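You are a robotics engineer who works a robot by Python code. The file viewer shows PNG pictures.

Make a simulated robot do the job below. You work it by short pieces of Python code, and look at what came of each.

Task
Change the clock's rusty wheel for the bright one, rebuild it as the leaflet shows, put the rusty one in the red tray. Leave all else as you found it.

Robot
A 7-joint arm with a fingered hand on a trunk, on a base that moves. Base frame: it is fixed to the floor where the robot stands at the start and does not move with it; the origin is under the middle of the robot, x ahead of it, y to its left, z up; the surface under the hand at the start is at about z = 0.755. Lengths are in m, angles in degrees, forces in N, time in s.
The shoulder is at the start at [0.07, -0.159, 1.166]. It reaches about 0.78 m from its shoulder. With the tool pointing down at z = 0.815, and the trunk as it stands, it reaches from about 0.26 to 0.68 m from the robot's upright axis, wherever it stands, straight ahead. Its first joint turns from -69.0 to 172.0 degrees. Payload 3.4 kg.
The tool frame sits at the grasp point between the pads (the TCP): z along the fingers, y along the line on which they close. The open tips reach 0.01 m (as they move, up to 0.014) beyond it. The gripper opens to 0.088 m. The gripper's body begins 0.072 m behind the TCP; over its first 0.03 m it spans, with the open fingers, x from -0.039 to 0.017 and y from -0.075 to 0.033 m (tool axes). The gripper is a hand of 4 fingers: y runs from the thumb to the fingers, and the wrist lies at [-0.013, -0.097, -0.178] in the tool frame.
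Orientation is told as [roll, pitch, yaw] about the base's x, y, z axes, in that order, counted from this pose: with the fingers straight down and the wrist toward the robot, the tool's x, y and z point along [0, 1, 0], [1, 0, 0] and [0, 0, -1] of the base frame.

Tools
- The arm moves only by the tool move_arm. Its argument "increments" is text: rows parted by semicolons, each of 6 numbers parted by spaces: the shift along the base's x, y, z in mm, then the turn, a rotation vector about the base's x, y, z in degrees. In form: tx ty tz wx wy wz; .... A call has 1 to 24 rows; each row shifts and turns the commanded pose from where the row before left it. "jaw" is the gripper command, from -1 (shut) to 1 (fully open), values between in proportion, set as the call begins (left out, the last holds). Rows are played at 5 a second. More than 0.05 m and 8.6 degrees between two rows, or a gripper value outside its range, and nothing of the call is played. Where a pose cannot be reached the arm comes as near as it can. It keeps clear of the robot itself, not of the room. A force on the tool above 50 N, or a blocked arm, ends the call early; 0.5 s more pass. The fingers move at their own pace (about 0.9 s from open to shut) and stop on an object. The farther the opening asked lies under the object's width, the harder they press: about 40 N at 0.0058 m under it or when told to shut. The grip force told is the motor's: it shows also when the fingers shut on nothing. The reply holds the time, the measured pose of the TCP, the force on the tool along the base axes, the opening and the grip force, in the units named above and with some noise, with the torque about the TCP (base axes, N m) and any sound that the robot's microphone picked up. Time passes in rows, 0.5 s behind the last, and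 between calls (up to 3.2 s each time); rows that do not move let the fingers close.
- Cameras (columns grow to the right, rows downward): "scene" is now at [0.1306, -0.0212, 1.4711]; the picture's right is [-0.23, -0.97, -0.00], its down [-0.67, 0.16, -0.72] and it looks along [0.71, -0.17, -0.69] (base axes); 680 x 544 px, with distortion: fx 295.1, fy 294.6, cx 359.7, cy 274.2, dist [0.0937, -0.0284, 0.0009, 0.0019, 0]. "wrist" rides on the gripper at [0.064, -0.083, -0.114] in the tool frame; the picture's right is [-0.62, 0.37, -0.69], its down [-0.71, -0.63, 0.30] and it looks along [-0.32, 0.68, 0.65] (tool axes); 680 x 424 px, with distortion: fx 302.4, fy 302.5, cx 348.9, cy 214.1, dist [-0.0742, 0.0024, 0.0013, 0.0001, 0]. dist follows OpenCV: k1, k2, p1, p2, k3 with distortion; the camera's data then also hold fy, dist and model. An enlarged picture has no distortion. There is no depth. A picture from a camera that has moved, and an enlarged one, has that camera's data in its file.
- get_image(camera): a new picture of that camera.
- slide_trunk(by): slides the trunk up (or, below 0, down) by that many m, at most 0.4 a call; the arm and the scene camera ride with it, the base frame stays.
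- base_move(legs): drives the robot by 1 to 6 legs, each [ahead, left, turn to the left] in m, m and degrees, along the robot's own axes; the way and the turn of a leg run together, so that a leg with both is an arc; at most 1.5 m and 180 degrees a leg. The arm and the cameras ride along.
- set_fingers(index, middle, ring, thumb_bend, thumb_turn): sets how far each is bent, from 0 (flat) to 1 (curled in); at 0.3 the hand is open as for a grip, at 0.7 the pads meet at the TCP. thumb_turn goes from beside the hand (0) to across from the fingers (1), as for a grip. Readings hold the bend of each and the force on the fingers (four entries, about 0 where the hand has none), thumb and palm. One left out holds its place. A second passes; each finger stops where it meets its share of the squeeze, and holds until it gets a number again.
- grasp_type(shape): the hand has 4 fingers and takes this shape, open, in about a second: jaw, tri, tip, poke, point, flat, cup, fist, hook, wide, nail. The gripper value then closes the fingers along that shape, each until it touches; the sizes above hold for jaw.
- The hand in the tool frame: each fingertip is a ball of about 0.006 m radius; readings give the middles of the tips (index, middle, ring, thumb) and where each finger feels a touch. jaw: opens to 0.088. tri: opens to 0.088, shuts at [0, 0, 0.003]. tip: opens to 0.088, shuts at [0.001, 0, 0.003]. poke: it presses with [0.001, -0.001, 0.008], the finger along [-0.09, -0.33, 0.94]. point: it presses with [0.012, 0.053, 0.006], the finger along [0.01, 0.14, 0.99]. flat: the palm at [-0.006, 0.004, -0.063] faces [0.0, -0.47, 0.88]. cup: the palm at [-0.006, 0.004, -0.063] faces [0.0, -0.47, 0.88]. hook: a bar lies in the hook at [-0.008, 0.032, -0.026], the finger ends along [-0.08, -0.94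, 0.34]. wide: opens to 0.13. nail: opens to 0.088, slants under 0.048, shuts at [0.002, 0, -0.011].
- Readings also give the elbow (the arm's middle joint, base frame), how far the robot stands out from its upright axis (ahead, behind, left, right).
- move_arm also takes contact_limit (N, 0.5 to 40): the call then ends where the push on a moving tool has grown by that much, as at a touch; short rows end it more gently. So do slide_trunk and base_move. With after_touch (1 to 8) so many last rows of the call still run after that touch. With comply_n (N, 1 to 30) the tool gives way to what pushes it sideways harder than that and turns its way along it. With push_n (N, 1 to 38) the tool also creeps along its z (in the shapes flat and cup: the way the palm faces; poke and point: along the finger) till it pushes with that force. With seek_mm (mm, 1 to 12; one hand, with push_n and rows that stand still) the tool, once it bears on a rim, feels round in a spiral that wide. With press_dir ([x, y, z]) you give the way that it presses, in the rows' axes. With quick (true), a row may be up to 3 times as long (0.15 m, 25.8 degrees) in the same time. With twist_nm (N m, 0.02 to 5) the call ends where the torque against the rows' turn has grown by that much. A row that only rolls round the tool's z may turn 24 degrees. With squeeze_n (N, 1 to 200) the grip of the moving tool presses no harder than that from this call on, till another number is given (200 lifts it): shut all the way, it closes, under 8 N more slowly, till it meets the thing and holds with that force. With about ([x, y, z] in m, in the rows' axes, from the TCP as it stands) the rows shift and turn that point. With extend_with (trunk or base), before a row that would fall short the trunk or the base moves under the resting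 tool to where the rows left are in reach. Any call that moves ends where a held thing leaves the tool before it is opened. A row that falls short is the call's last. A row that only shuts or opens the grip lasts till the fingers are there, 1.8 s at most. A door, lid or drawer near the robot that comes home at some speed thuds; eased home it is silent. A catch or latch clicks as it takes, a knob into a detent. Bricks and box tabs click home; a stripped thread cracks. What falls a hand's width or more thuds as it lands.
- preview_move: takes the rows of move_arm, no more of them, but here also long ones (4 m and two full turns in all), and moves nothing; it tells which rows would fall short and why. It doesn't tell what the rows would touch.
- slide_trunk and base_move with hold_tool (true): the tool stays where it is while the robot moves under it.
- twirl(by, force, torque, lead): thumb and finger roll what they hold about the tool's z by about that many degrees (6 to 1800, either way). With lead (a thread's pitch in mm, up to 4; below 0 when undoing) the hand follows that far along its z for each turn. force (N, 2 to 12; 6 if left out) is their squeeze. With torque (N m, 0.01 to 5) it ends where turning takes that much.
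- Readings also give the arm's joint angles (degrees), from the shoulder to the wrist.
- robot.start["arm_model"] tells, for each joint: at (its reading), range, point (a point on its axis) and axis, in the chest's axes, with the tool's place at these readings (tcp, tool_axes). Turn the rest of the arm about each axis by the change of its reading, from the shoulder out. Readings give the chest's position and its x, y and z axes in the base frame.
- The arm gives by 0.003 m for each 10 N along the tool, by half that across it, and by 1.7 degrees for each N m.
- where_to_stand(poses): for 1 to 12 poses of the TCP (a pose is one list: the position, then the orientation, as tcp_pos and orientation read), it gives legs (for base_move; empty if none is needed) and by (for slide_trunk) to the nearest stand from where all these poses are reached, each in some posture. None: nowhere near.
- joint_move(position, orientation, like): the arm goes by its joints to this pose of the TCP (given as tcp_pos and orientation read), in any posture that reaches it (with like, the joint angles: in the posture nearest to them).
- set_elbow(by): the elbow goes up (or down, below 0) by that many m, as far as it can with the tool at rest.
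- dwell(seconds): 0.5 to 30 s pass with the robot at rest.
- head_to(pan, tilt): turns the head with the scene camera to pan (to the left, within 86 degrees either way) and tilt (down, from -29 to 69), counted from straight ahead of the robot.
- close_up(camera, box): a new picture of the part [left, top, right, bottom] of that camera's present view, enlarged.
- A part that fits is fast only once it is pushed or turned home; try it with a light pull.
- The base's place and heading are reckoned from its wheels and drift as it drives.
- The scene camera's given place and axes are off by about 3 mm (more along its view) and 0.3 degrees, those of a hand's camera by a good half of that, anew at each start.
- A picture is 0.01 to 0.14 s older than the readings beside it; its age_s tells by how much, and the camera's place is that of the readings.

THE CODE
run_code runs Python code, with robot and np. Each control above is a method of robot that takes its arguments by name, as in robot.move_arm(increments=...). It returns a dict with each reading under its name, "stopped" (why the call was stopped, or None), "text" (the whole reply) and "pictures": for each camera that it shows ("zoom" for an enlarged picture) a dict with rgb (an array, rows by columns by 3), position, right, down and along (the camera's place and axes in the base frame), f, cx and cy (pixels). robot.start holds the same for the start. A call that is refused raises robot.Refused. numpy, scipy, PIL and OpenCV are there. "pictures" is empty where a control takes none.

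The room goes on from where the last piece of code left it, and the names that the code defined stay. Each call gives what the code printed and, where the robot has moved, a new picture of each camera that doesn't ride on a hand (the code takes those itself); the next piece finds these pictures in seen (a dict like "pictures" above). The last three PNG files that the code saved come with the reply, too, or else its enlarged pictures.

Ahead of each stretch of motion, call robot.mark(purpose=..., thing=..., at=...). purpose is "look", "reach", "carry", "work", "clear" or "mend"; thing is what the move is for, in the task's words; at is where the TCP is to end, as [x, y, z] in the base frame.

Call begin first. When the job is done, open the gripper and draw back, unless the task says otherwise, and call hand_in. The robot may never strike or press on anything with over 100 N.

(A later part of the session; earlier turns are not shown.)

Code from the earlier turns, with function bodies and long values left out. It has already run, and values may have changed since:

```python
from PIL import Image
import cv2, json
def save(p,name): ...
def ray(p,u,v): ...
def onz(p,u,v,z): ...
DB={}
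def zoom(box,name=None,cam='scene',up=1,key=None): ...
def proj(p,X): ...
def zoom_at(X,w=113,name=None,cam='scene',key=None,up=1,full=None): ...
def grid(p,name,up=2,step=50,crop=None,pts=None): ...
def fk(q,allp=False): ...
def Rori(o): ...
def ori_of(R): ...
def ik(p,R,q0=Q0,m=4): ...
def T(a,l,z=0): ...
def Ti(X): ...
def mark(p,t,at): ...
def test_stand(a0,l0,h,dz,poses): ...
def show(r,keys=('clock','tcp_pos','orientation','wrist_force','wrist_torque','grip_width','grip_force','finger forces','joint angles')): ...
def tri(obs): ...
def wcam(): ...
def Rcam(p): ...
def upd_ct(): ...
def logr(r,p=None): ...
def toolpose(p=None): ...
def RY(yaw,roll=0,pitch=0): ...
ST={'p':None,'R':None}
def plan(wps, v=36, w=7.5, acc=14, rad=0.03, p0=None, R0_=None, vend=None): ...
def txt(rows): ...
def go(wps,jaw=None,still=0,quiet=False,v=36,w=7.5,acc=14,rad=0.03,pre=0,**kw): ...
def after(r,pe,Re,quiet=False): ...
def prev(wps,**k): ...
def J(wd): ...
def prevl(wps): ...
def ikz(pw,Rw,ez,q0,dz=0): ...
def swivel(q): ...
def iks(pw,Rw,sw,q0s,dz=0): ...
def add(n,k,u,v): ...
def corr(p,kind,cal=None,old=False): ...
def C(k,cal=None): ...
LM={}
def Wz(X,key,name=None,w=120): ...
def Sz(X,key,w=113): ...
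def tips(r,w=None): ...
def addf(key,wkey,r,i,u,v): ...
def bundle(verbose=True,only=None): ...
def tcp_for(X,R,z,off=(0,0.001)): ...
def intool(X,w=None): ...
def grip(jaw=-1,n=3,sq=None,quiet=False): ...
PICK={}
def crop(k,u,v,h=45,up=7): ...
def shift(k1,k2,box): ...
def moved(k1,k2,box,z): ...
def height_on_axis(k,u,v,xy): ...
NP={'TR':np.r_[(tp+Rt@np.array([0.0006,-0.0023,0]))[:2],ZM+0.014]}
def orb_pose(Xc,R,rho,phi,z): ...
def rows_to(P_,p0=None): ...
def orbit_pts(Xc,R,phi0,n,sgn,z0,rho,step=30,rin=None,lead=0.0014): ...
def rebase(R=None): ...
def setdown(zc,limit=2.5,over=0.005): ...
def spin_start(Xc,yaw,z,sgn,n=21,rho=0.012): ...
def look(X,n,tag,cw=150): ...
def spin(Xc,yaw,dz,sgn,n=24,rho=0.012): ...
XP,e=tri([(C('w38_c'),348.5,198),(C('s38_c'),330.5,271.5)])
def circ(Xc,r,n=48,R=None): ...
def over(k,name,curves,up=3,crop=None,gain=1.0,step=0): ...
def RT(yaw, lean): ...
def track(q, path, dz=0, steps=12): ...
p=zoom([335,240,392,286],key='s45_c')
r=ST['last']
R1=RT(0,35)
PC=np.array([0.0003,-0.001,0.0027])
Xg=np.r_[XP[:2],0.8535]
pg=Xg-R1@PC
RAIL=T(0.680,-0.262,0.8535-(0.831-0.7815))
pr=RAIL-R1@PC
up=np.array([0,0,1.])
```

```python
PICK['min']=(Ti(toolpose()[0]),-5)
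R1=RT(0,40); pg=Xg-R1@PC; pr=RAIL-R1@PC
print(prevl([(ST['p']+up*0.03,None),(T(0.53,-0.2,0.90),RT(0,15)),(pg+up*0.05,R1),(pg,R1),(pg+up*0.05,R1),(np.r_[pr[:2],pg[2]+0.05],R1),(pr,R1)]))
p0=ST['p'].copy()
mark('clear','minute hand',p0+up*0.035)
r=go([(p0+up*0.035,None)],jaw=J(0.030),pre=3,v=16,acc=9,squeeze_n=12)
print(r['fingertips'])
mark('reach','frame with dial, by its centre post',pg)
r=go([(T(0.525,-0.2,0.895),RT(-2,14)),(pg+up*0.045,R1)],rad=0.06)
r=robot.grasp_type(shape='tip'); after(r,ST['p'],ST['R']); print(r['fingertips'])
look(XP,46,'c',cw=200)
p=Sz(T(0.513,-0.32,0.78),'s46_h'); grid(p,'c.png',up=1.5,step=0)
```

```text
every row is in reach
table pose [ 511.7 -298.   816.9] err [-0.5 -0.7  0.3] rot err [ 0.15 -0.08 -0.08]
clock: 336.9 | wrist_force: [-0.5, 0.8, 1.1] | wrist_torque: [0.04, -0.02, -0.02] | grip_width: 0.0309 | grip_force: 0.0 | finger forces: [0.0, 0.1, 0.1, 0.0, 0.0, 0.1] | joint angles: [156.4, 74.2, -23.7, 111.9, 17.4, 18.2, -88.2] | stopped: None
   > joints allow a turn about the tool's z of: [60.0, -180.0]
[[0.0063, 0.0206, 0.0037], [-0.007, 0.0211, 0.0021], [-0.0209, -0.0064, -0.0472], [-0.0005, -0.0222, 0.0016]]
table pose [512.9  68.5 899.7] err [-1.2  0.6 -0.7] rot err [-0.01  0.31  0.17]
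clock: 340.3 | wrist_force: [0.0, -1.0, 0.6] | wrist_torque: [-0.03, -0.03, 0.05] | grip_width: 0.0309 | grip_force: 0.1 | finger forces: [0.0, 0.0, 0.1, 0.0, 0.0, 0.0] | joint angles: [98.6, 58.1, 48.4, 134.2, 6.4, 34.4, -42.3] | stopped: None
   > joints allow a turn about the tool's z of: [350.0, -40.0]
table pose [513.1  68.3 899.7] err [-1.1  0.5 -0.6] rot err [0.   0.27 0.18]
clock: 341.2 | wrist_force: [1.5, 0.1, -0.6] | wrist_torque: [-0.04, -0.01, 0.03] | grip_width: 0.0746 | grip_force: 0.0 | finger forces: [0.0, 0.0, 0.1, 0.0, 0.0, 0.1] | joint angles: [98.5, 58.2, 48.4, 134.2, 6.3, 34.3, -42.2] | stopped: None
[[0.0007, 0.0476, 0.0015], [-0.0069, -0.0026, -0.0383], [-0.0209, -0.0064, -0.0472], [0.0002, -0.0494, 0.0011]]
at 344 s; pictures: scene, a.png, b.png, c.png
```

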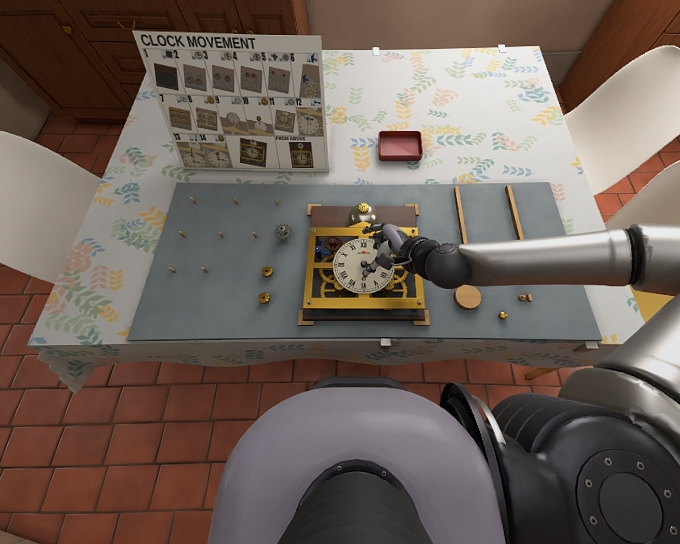

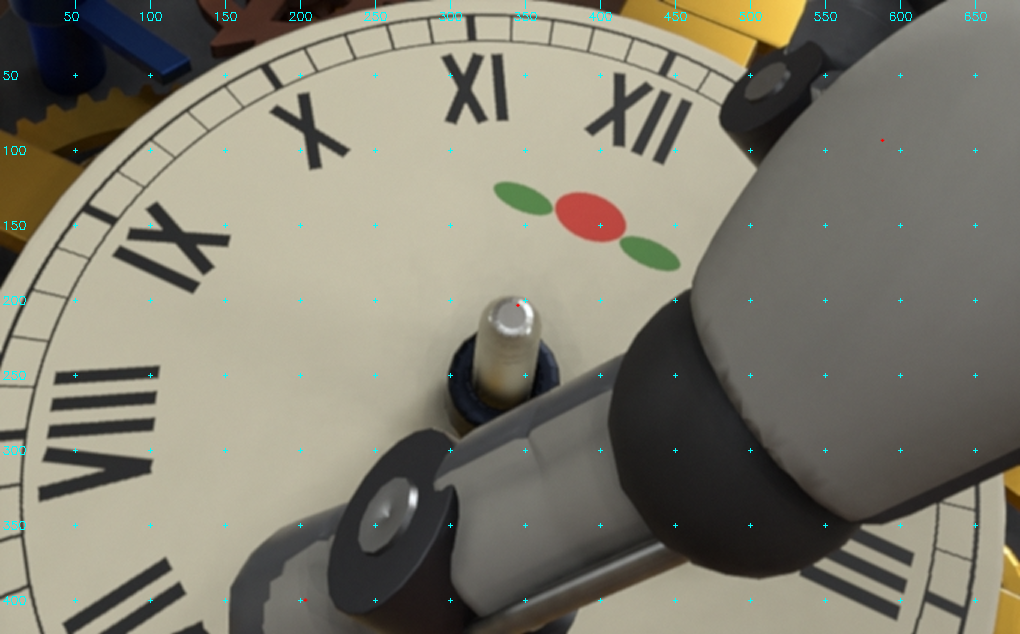

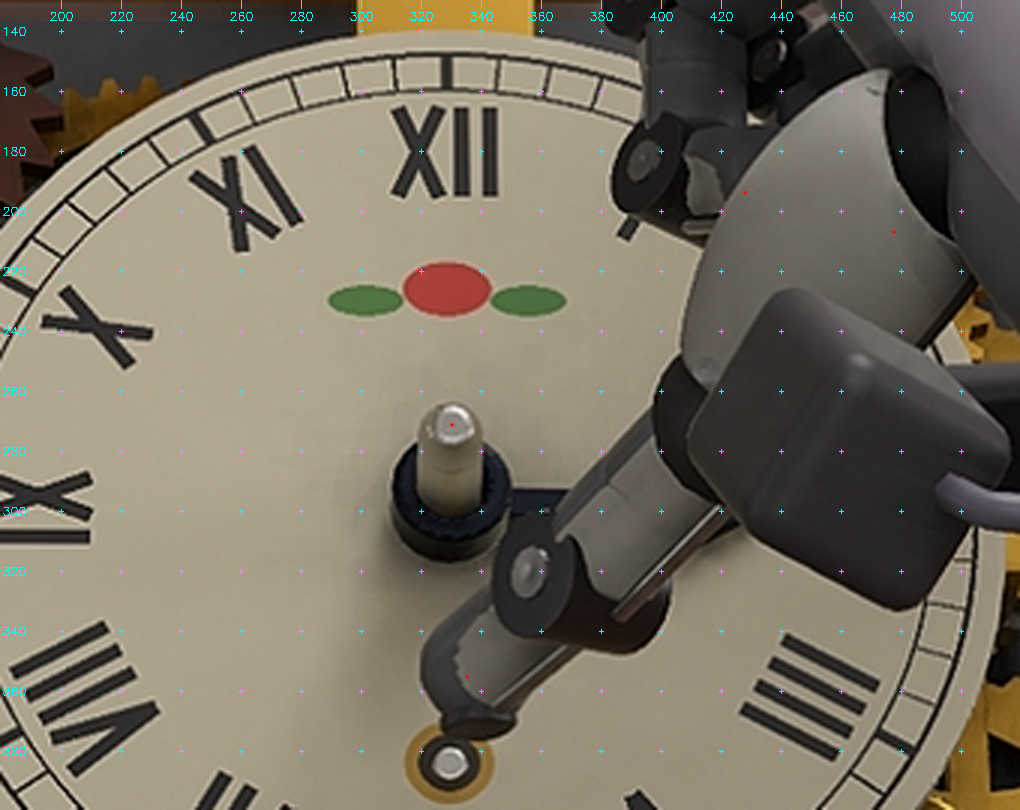

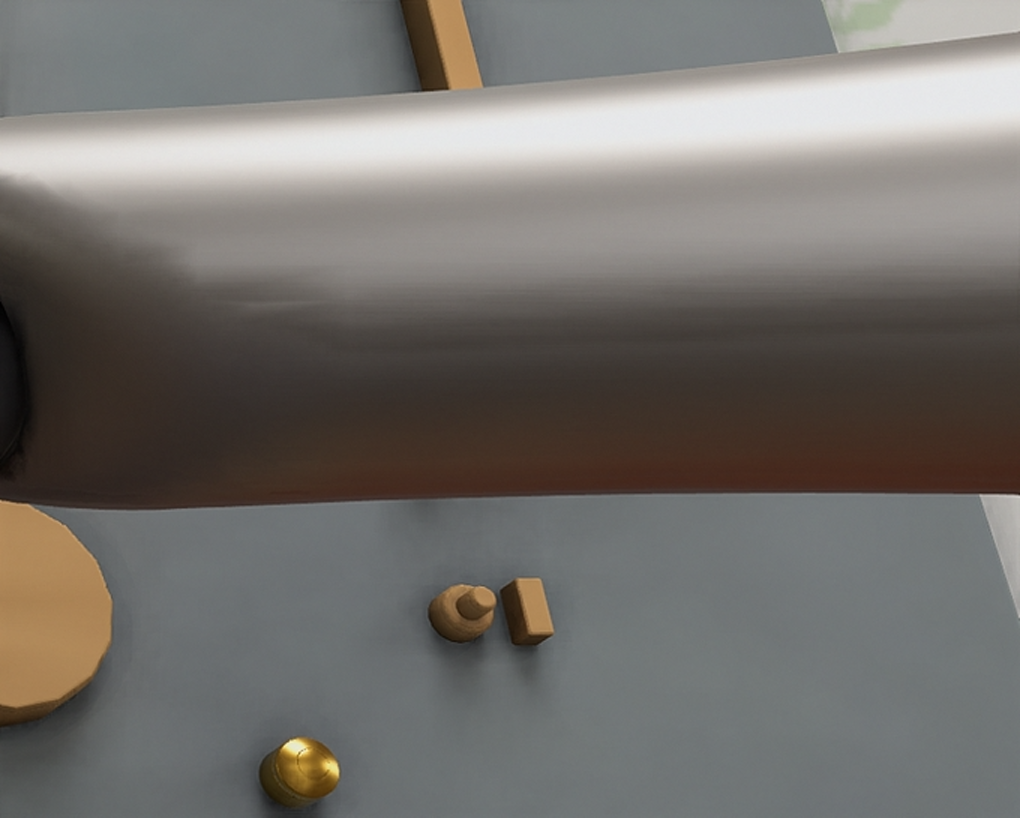

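```python
k='w46_c'
for z in (0.862,0.8631,0.864): print(z,(Ti(onz(C(k),340.7,210.0,z))*1000).round(1))
print('scene',(Ti(onz(C('s46_c'),330.3,270.8,0.8631))*1000).round(1))
X,e=tri([(C(k),340.7,210.0),(C('s46_c'),330.3,270.8)]); print(Ti(X)*1000,e)
Xp=onz(C(k),340.7,210.0,0.8631)
over(k,'a.png',[circ(np.r_[Xp[:2],0.8631],0.002),circ(np.r_[Xp[:2],0.8605],0.004),circ(np.r_[Xp[:2],0.846],0.004),circ(np.r_[Xp[:2],0.846],0.00725),circ(np.r_[Xp[:2],0.8388],0.00725)],up=6,crop=(270,180,420,310))
over(k,'b.png',[circ(np.r_[Xp[:2],0.8388],0.070,n=200)],up=1.5)
```

```text
0.862 [512.1  70.1 862. ]
0.8631 [511.6  69.9 863.1]
0.864 [511.2  69.8 864. ]
scene [513.3  69.8 863.1]
[511.60301036  69.74643727 864.81817673] [np.float64(0.76), np.float64(0.76)]
at 344 s; pictures: a.png, b.png
```

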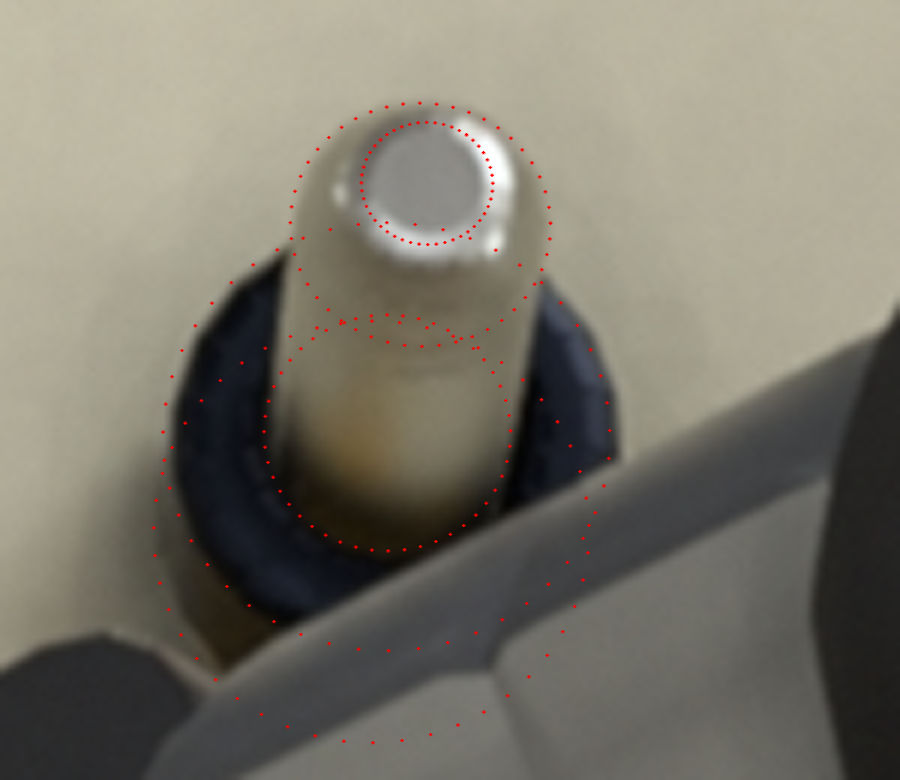

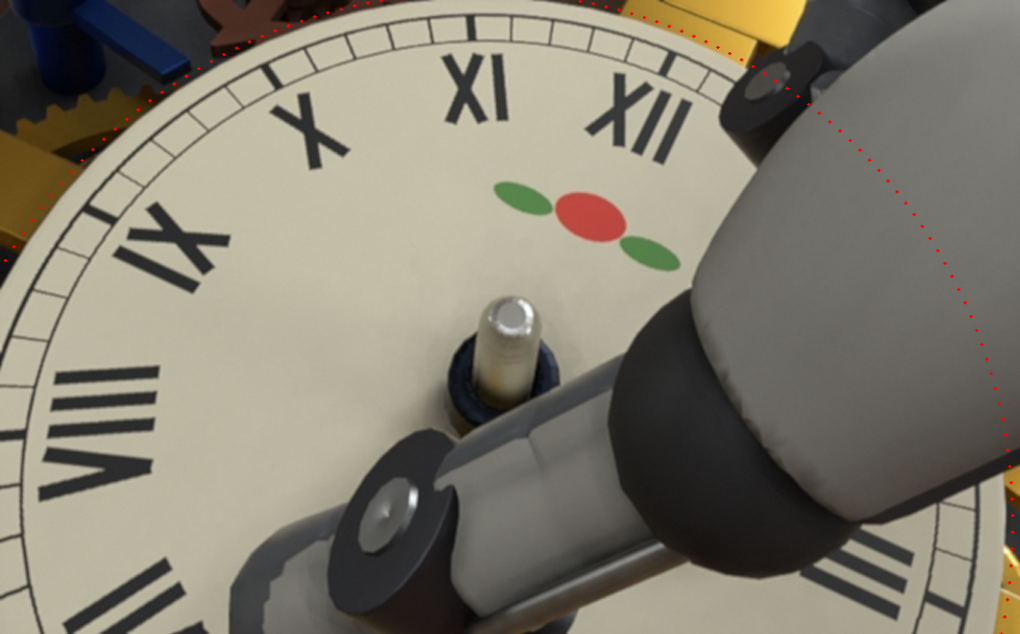

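```python
Xg=T(0.5122,0.0700,0.8533); pg=Xg-R1@PC
off=ST['p']-toolpose()[0]; print('off',Ti(off)*1000)
r=go([(pg+off,R1)],jaw=J(0.020),v=14,acc=7,still=1,contact_limit=5)
print(r['fingertips']); print([ (Ti(t)*1000).round(1) for t in tips(r)])
look(np.r_[Xg[:2],0.863],47,'c',cw=115)
```

```text
off [ 1.1148475  -0.49101561  0.64395887]
table pose [513.6  67.3 856.9] err [-0.7 -0.3  1.1] rot err [0.03 0.37 0.11]
clock: 348.2 | wrist_force: [-0.2, 0.8, 0.2] | wrist_torque: [-0.03, 0.01, 0.01] | grip_width: 0.0209 | grip_force: 0.0 | finger forces: [0.0, 0.1, 0.0, 0.0, 0.0, 0.0] | joint angles: [88.2, 56.0, 50.6, 128.4, -4.5, 33.8, -36.9] | stopped: None
   > joints allow a turn about the tool's z of: [360.0, -30.0]
[[-0.0001, 0.0147, 0.0029], [-0.0069, -0.0029, -0.0396], [-0.0209, -0.0064, -0.0472], [-0.0001, -0.0168, 0.0022]]
[array([528.3,  69.1, 854.5]), array([511. ,  36.6, 882.8]), array([507.5,  20.9, 879.7]), array([496.8,  68.6, 855.2])]
at 348 s; pictures: scene, a.png, b.png
```

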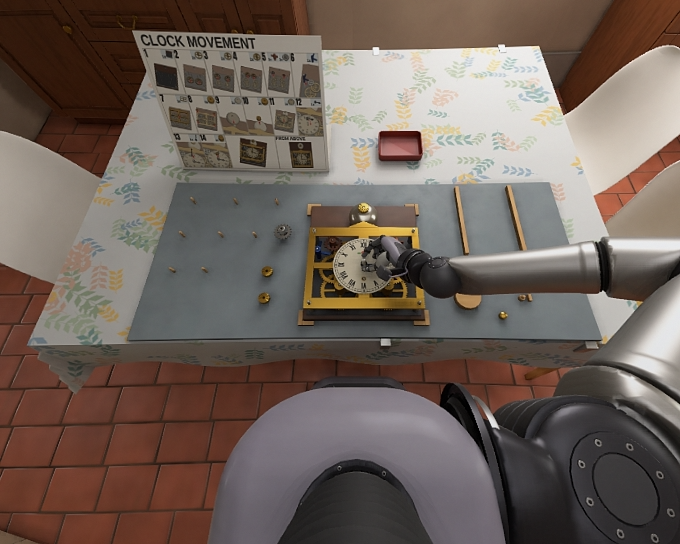

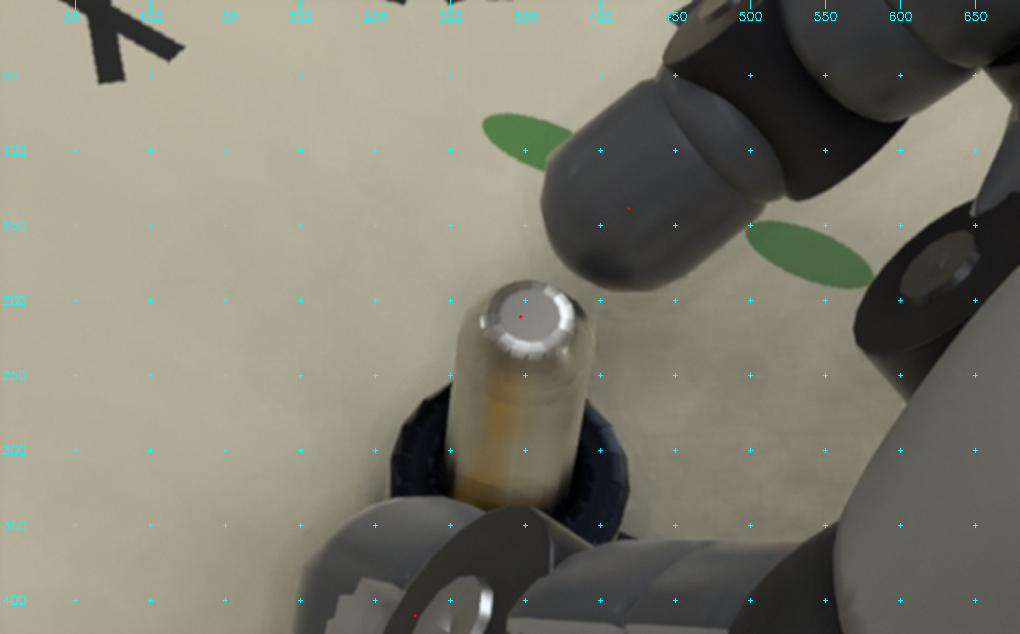

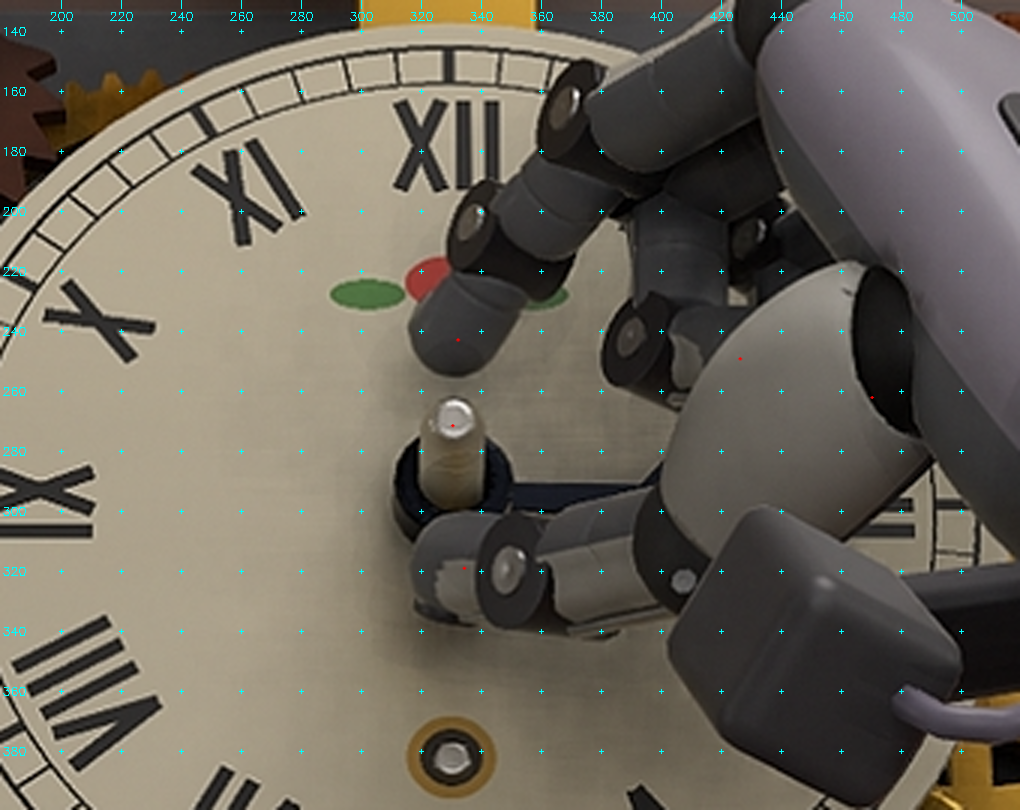

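```python
k='w47_c'
for z in (0.862,0.8631,0.864): print(z,(Ti(onz(C(k),352.3,210.3,z))*1000).round(1))
X,e=tri([(C(k),352.3,210.3),(C('w46_c'),340.7,210.0)]); print(Ti(X)*1000,e)
Xp=onz(C(k),352.3,210.3,0.8631); tp_=tips(ST['last'])
def sph(k,X,r):
    d=X-np.array(C(k)['position']); d/=np.linalg.norm(d); u=np.cross(d,[0,0,1.]); u/=np.linalg.norm(u); return circ(X,r,R=np.c_[u,np.cross(d,u),d])
over(k,'a.png',[circ(np.r_[Xp[:2],0.8631],0.002),circ(np.r_[Xp[:2],0.8605],0.004),circ(np.r_[Xp[:2],0.846],0.004),circ(np.r_[Xp[:2],0.846],0.00725),sph(k,tp_[0],0.006),sph(k,tp_[3],0.006)],up=3,crop=(170,50,540,424))
k='s47_c'
over(k,'b.png',[circ(np.r_[XP[:2],0.8631],0.002),circ(np.r_[XP[:2],0.8605],0.004),circ(np.r_[XP[:2],0.846],0.00725),sph(k,tp_[0],0.006),sph(k,tp_[3],0.006)],up=7,crop=(280,210,400,350))
```

```text
0.862 [513.1  69.8 862. ]
0.8631 [512.4  69.6 863.1]
0.864 [511.8  69.4 864. ]
[509.90705449  69.08636636 866.74280971] [np.float64(0.28), np.float64(0.28)]
at 348 s; pictures: a.png, b.png
```

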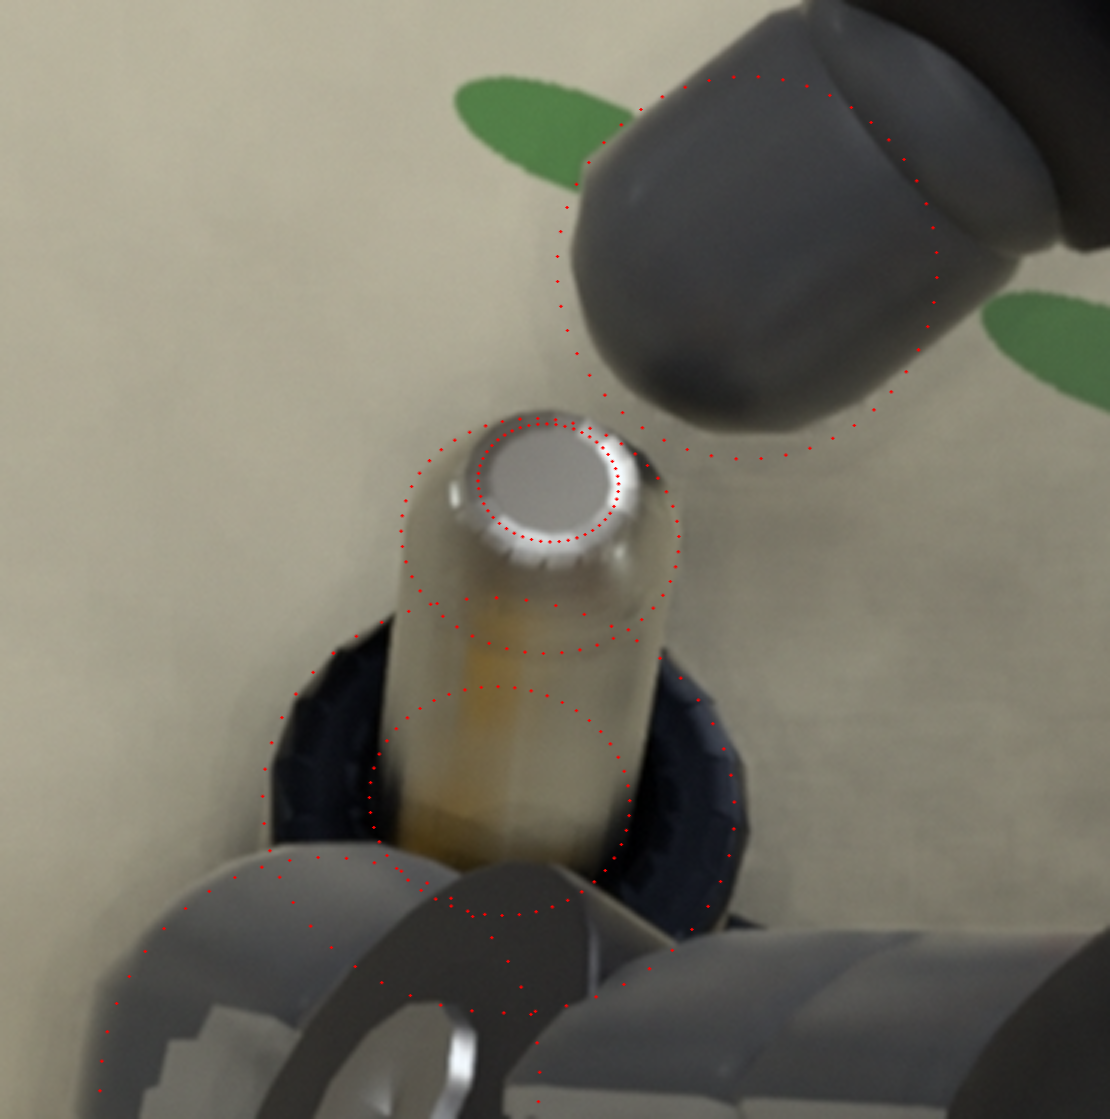

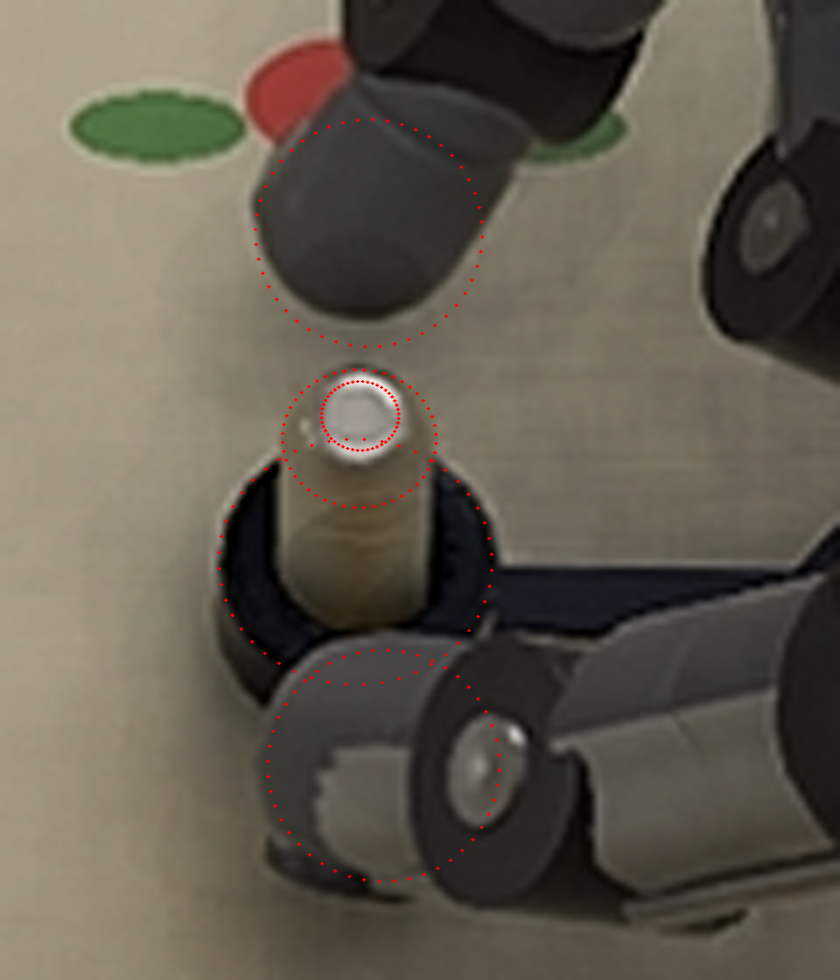

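```python
r=go([(ST['p']+T(0,0.0005,-0.0015),None)])
print([ (Ti(t)*1000).round(1) for t in tips(r)])
r=grip(-1,3,12); print(r['touch']); print([ (Ti(t)*1000).round(1) for t in tips(r)])
r0=robot.dwell(seconds=0.5); F0=np.array(r0['wrist_force']); print(r0['wrist_force'],r0['wrist_torque'],r0['finger forces'],r0['fingertips'])
look(np.r_[Xg[:2],0.863],48,'c',cw=115)
ST_={'TL':T(0.6044,0.1876,0.847),'TR':T(0.603,-0.0487,0.847),'BL':T(0.4238,0.1882,0.847),'BR':T(0.4232,-0.0487,0.847)}
def corners(n,names=('TL','BL','BR','TR'),dz=0,name='c.png'):
    ims=[]
    for c in names:
        p=Sz(ST_[c]+[0,0,dz-0.008],'s%d_%s'%(n,c),w=113); u,v=proj(C('s%d_%s'%(n,c)),ST_[c]+[0,0,dz-0.008])[0]
        ims.append(cv2.resize(p['rgb'][int(v)-60:int(v)+60,int(u)-60:int(u)+60],None,fx=4,fy=4,interpolation=cv2.INTER_CUBIC))
    Image.fromarray(np.vstack([np.hstack([ims[0],ims[3]]),np.hstack([ims[1],ims[2]])])).save(name)
corners(48)
```

```text
table pose [514.2  66.7 854.3] err [-0.1 -1.4 -0. ] rot err [-0.07  0.35  0.14]
clock: 348.7 | wrist_force: [0.6, -0.1, -1.0] | wrist_torque: [0.02, 0.01, -0.01] | grip_width: 0.0209 | grip_force: 0.0 | finger forces: [0.1, 0.1, 0.0, 0.0, 0.0, 0.0] | joint angles: [87.9, 55.8, 50.7, 128.2, -4.8, 33.8, -36.8] | stopped: None
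   > joints allow a turn about the tool's z of: [350.0, -30.0]
[array([528.9,  68.5, 851.9]), array([511.5,  36. , 880.3]), array([508. ,  20.4, 877.2]), array([497.4,  68. , 852.6])]
table pose [511.5  69.7 854.2] err [-2.8  1.7 -0.1] rot err [0.05 0.43 0.26]
clock: 350.6 | wrist_force: [-2.2, 2.6, 0.3] | wrist_torque: [-0.02, 0.04, 0.02] | grip_width: 0.005 | grip_force: 12.6 | finger forces: [8.5, 0.1, 0.0, 0.1, 10.3, 0.1] | joint angles: [87.8, 55.6, 50.7, 128.2, -4.8, 34.0, -36.7] | stopped: None
   > mean force: [-0.62, 0.14, 0.11]
   > touch: [[0.006, 0.0024, -0.0009], -, -, [-0.0008, -0.0037, 0.0018]]
   > joints allow a turn about the tool's z of: [350.0, -30.0]
   tips [[0.008, 0.0039, 0.0019], [-0.0069, -0.0037, -0.046], [-0.0218, -0.0056, -0.0519], [-0.0007, -0.0075, 0.0015]]
[[0.006, 0.0024, -0.0009], None, None, [-0.0008, -0.0037, 0.0018]]
[array([515.4,  77.1, 857.8]), array([508.2,  34.8, 885. ]), array([506.3,  19.6, 880. ]), array([504. ,  70.1, 852.7])]
[2.6, 7.0, 0.2] [0.0, -0.01, -0.01] [9.7, 0.0, 0.1, 0.1, 7.9, 0.1] [[0.0026, 0.0027, 0.002], [-0.0069, -0.0027, -0.0494], [-0.0206, -0.0042, -0.0556], [0.0037, -0.0042, 0.0013]]
at 351 s; pictures: scene, a.png, b.png, c.png
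```

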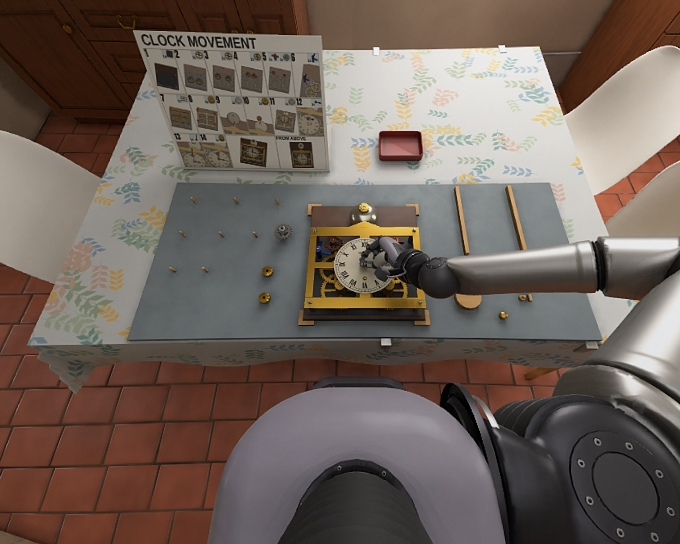

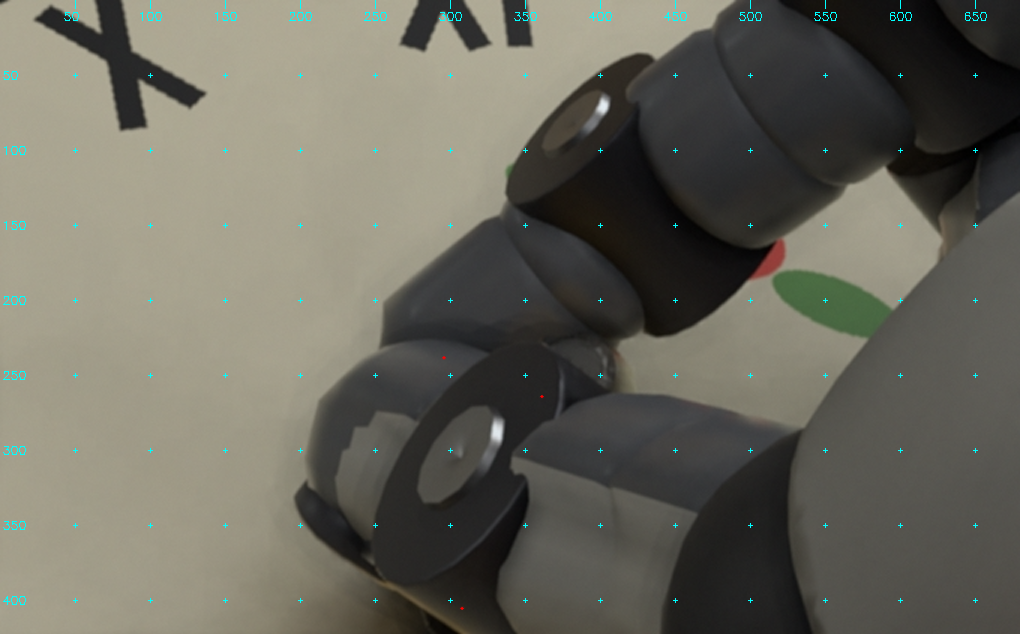

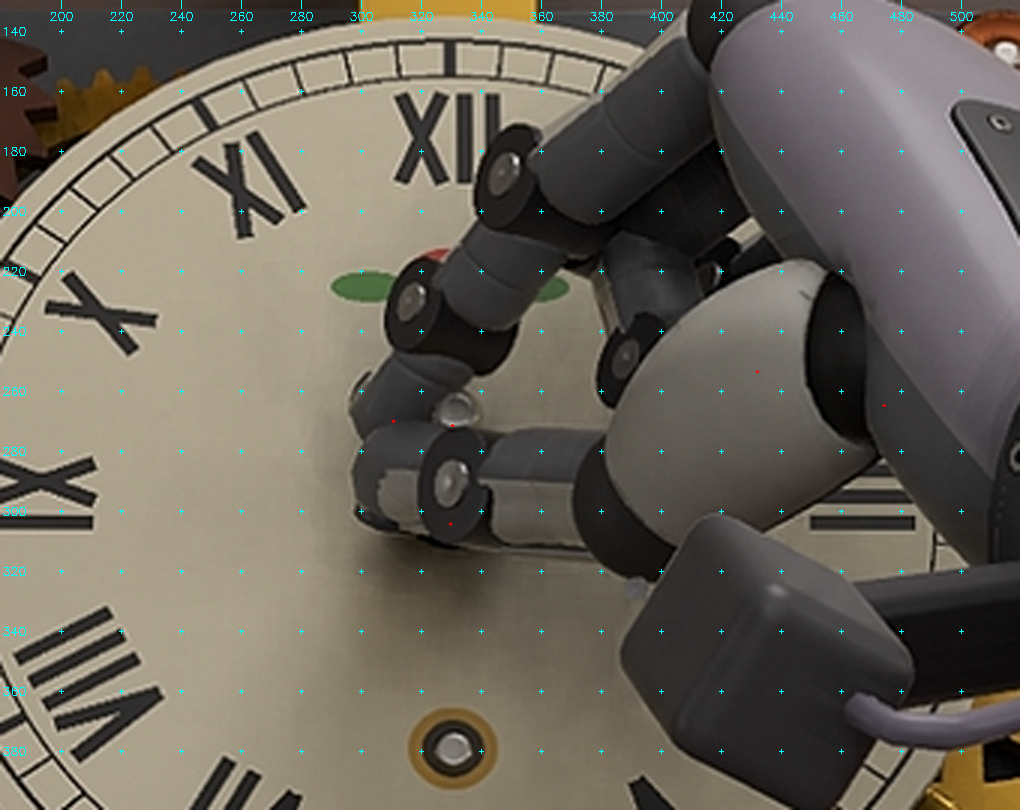

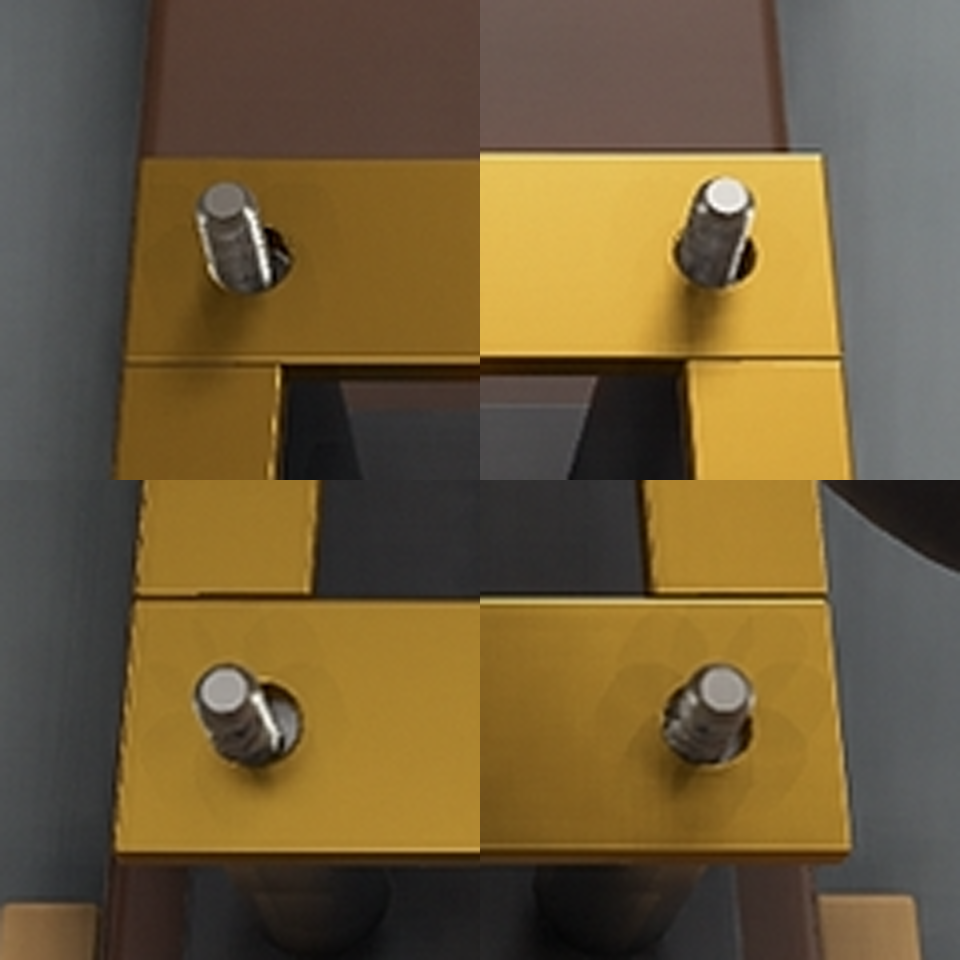

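```python
R0=RT(0,0); Xg=T(0.5124,0.0697,0.8545); pg=Xg-R0@np.array([0,-0.001,0.0027])
pe=pg+T(0.0005,0.0003,0.0)
print(prevl([(pe,R0)]))
mark('mend','frame with dial, by its centre post',pe)
r=go([(pe,R0)],jaw=J(0.022),pre=3,still=1,squeeze_n=5)
print(r['fingertips']); print([ (Ti(t)*1000).round(1) for t in tips(r)])
look(np.r_[Xg[:2],0.863],49,'c',cw=115)
```

```text
every row is in reach
table pose [514.   70.4 857.3] err [0.1 0.4 0.1] rot err [ 0.23  0.27 -0.18]
clock: 355.1 | wrist_force: [-0.7, -0.5, -0.8] | wrist_torque: [0.0, 0.0, 0.02] | grip_width: 0.0232 | grip_force: 0.0 | finger forces: [0.0, 0.1, 0.1, 0.0, 0.0, 0.1] | joint angles: [105.7, 23.8, 46.0, 127.9, 38.4, 66.9, -56.3] | stopped: None
   > joints allow a turn about the tool's z of: [280.0, -250.0]
[[0.0004, 0.0164, 0.0034], [-0.0066, -0.0029, -0.0396], [-0.0208, -0.0059, -0.047], [0.0003, -0.0163, 0.0022]]
[array([530.4,  70.7, 853.8]), array([511.3,  63.7, 896.9]), array([508.3,  49.4, 904.2]), array([497.7,  70.7, 855.1])]
at 355 s; pictures: scene, a.png, b.png
```

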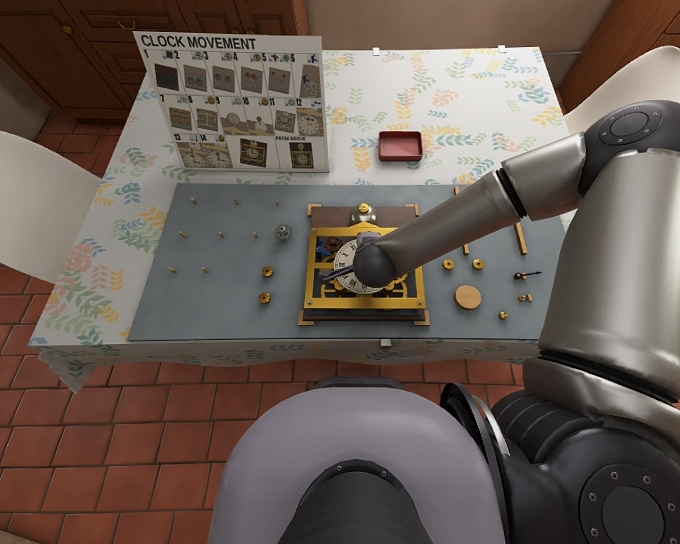

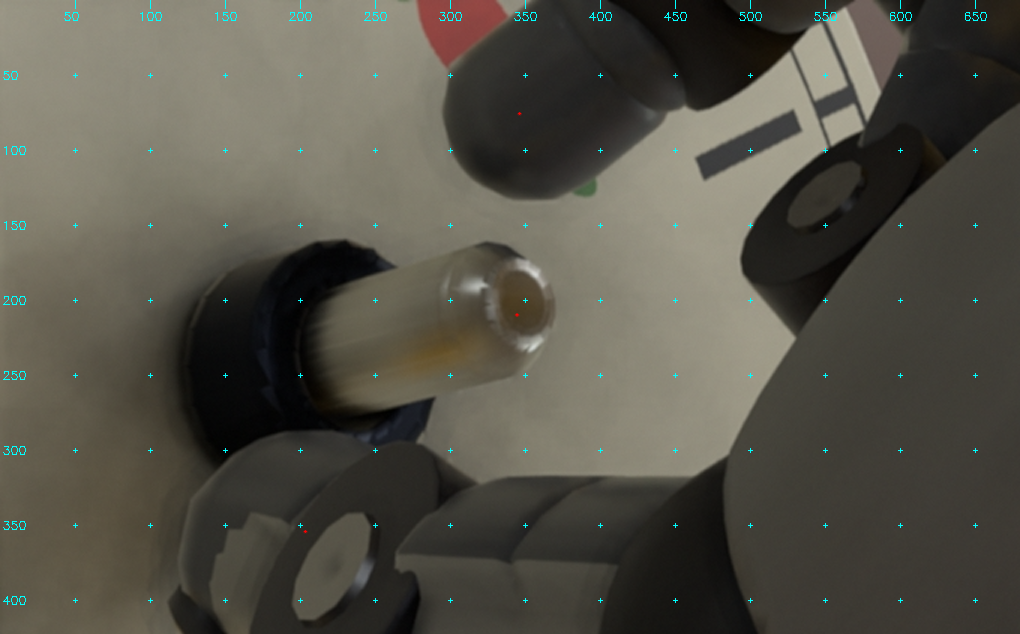

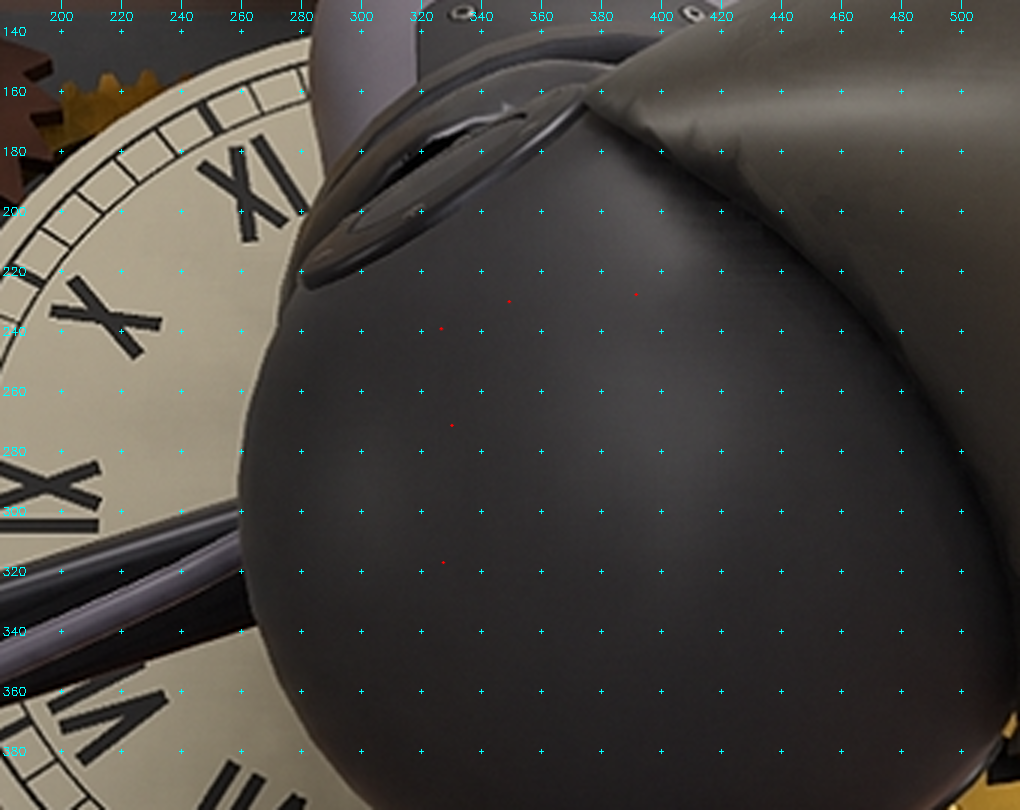

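```python
k='w49_c'
for z in (0.862,0.8631,0.864): print(z,(Ti(onz(C(k),346.7,202,z))*1000).round(1))
X,e=tri([(C(k),346.7,202),(C('w47_c'),352.3,210.3)]); print(Ti(X)*1000,e)
Xp=onz(C(k),346.7,202,0.8631); tp_=tips(ST['last'])
over(k,'a.png',[circ(np.r_[Xp[:2],0.8631],0.002),circ(np.r_[Xp[:2],0.8605],0.004),circ(np.r_[Xp[:2],0.846],0.004),circ(np.r_[Xp[:2],0.846],0.00725),circ(np.r_[Xp[:2],0.8388],0.00725),sph(k,tp_[0],0.006),sph(k,tp_[3],0.006)],up=3,crop=(100,10,470,424))
print(intool(Xp))
```

```text
0.862 [513.9  69.2 862. ]
0.8631 [513.1  69.9 863.1]
0.864 [512.4  70.4 864. ]
[512.99855313  69.70907261 862.7067573 ] [np.float64(0.29), np.float64(0.29)]
[-0.48 -1.01 -5.84]
at 355 s; pictures: a.png
```

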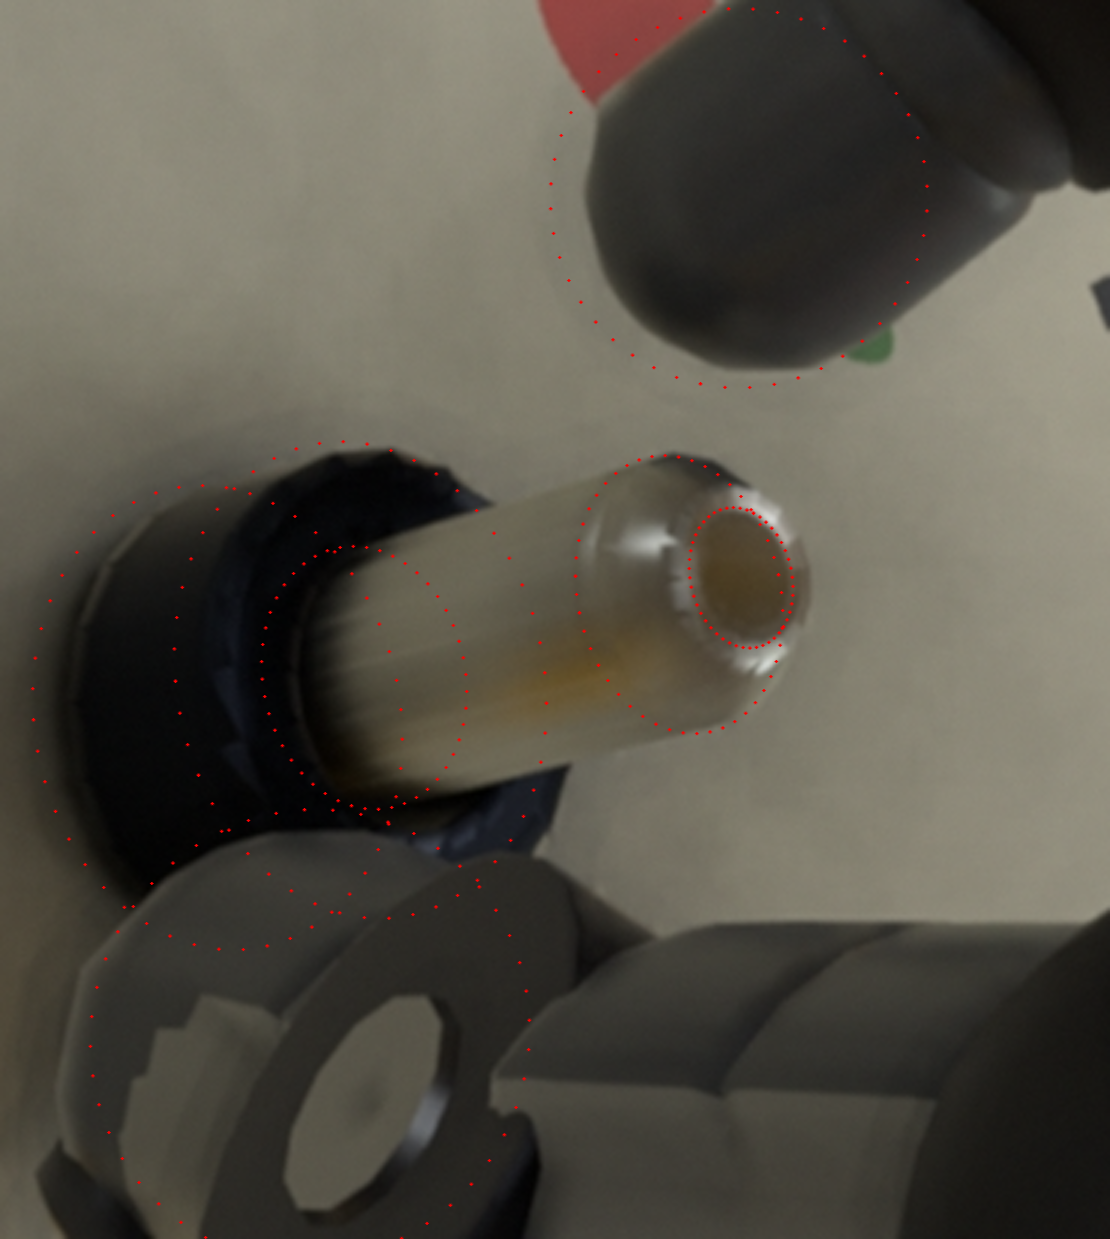

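```python
r=go([(ST['p']+T(0,-0.0011,0.0),None)],jaw=-1,still=5,squeeze_n=5)
print(r['fingertips'],r['touch']); print([ (Ti(t)*1000).round(1) for t in tips(r)])
look(np.r_[Xg[:2],0.863],50,'c',cw=115)
```

```text
table pose [513.9  69.1 857.1] err [-0.   0.2 -0.1] rot err [ 0.32  0.16 -0.13]
clock: 356.8 | wrist_force: [1.0, 0.8, -0.6] | wrist_torque: [-0.02, -0.01, -0.03] | grip_width: 0.0032 | grip_force: 4.8 | finger forces: [5.5, 0.0, 0.0, 0.0, 4.1, 0.0] | joint angles: [105.7, 23.9, 45.9, 127.9, 38.2, 66.9, -56.3] | stopped: None
   > mean force: [0.59, 0.0, 0.29]
   > touch: [[-0.0003, 0.0038, 0.0045], -, -, [-0.0001, -0.0041, 0.0028]]
   > joints allow a turn about the tool's z of: [280.0, -250.0]
[[0.001, 0.007, 0.0044], [-0.0069, -0.0029, -0.0441], [-0.0207, -0.0063, -0.0511], [0.0005, -0.009, 0.0021]] [[-0.0003, 0.0038, 0.0045], None, None, [-0.0001, -0.0041, 0.0028]]
[array([520.9,  70.1, 852.6]), array([511.1,  61.9, 901.1]), array([507.7,  48.1, 908.1]), array([504.9,  69.6, 855. ])]
at 357 s; pictures: scene, a.png, b.png
```

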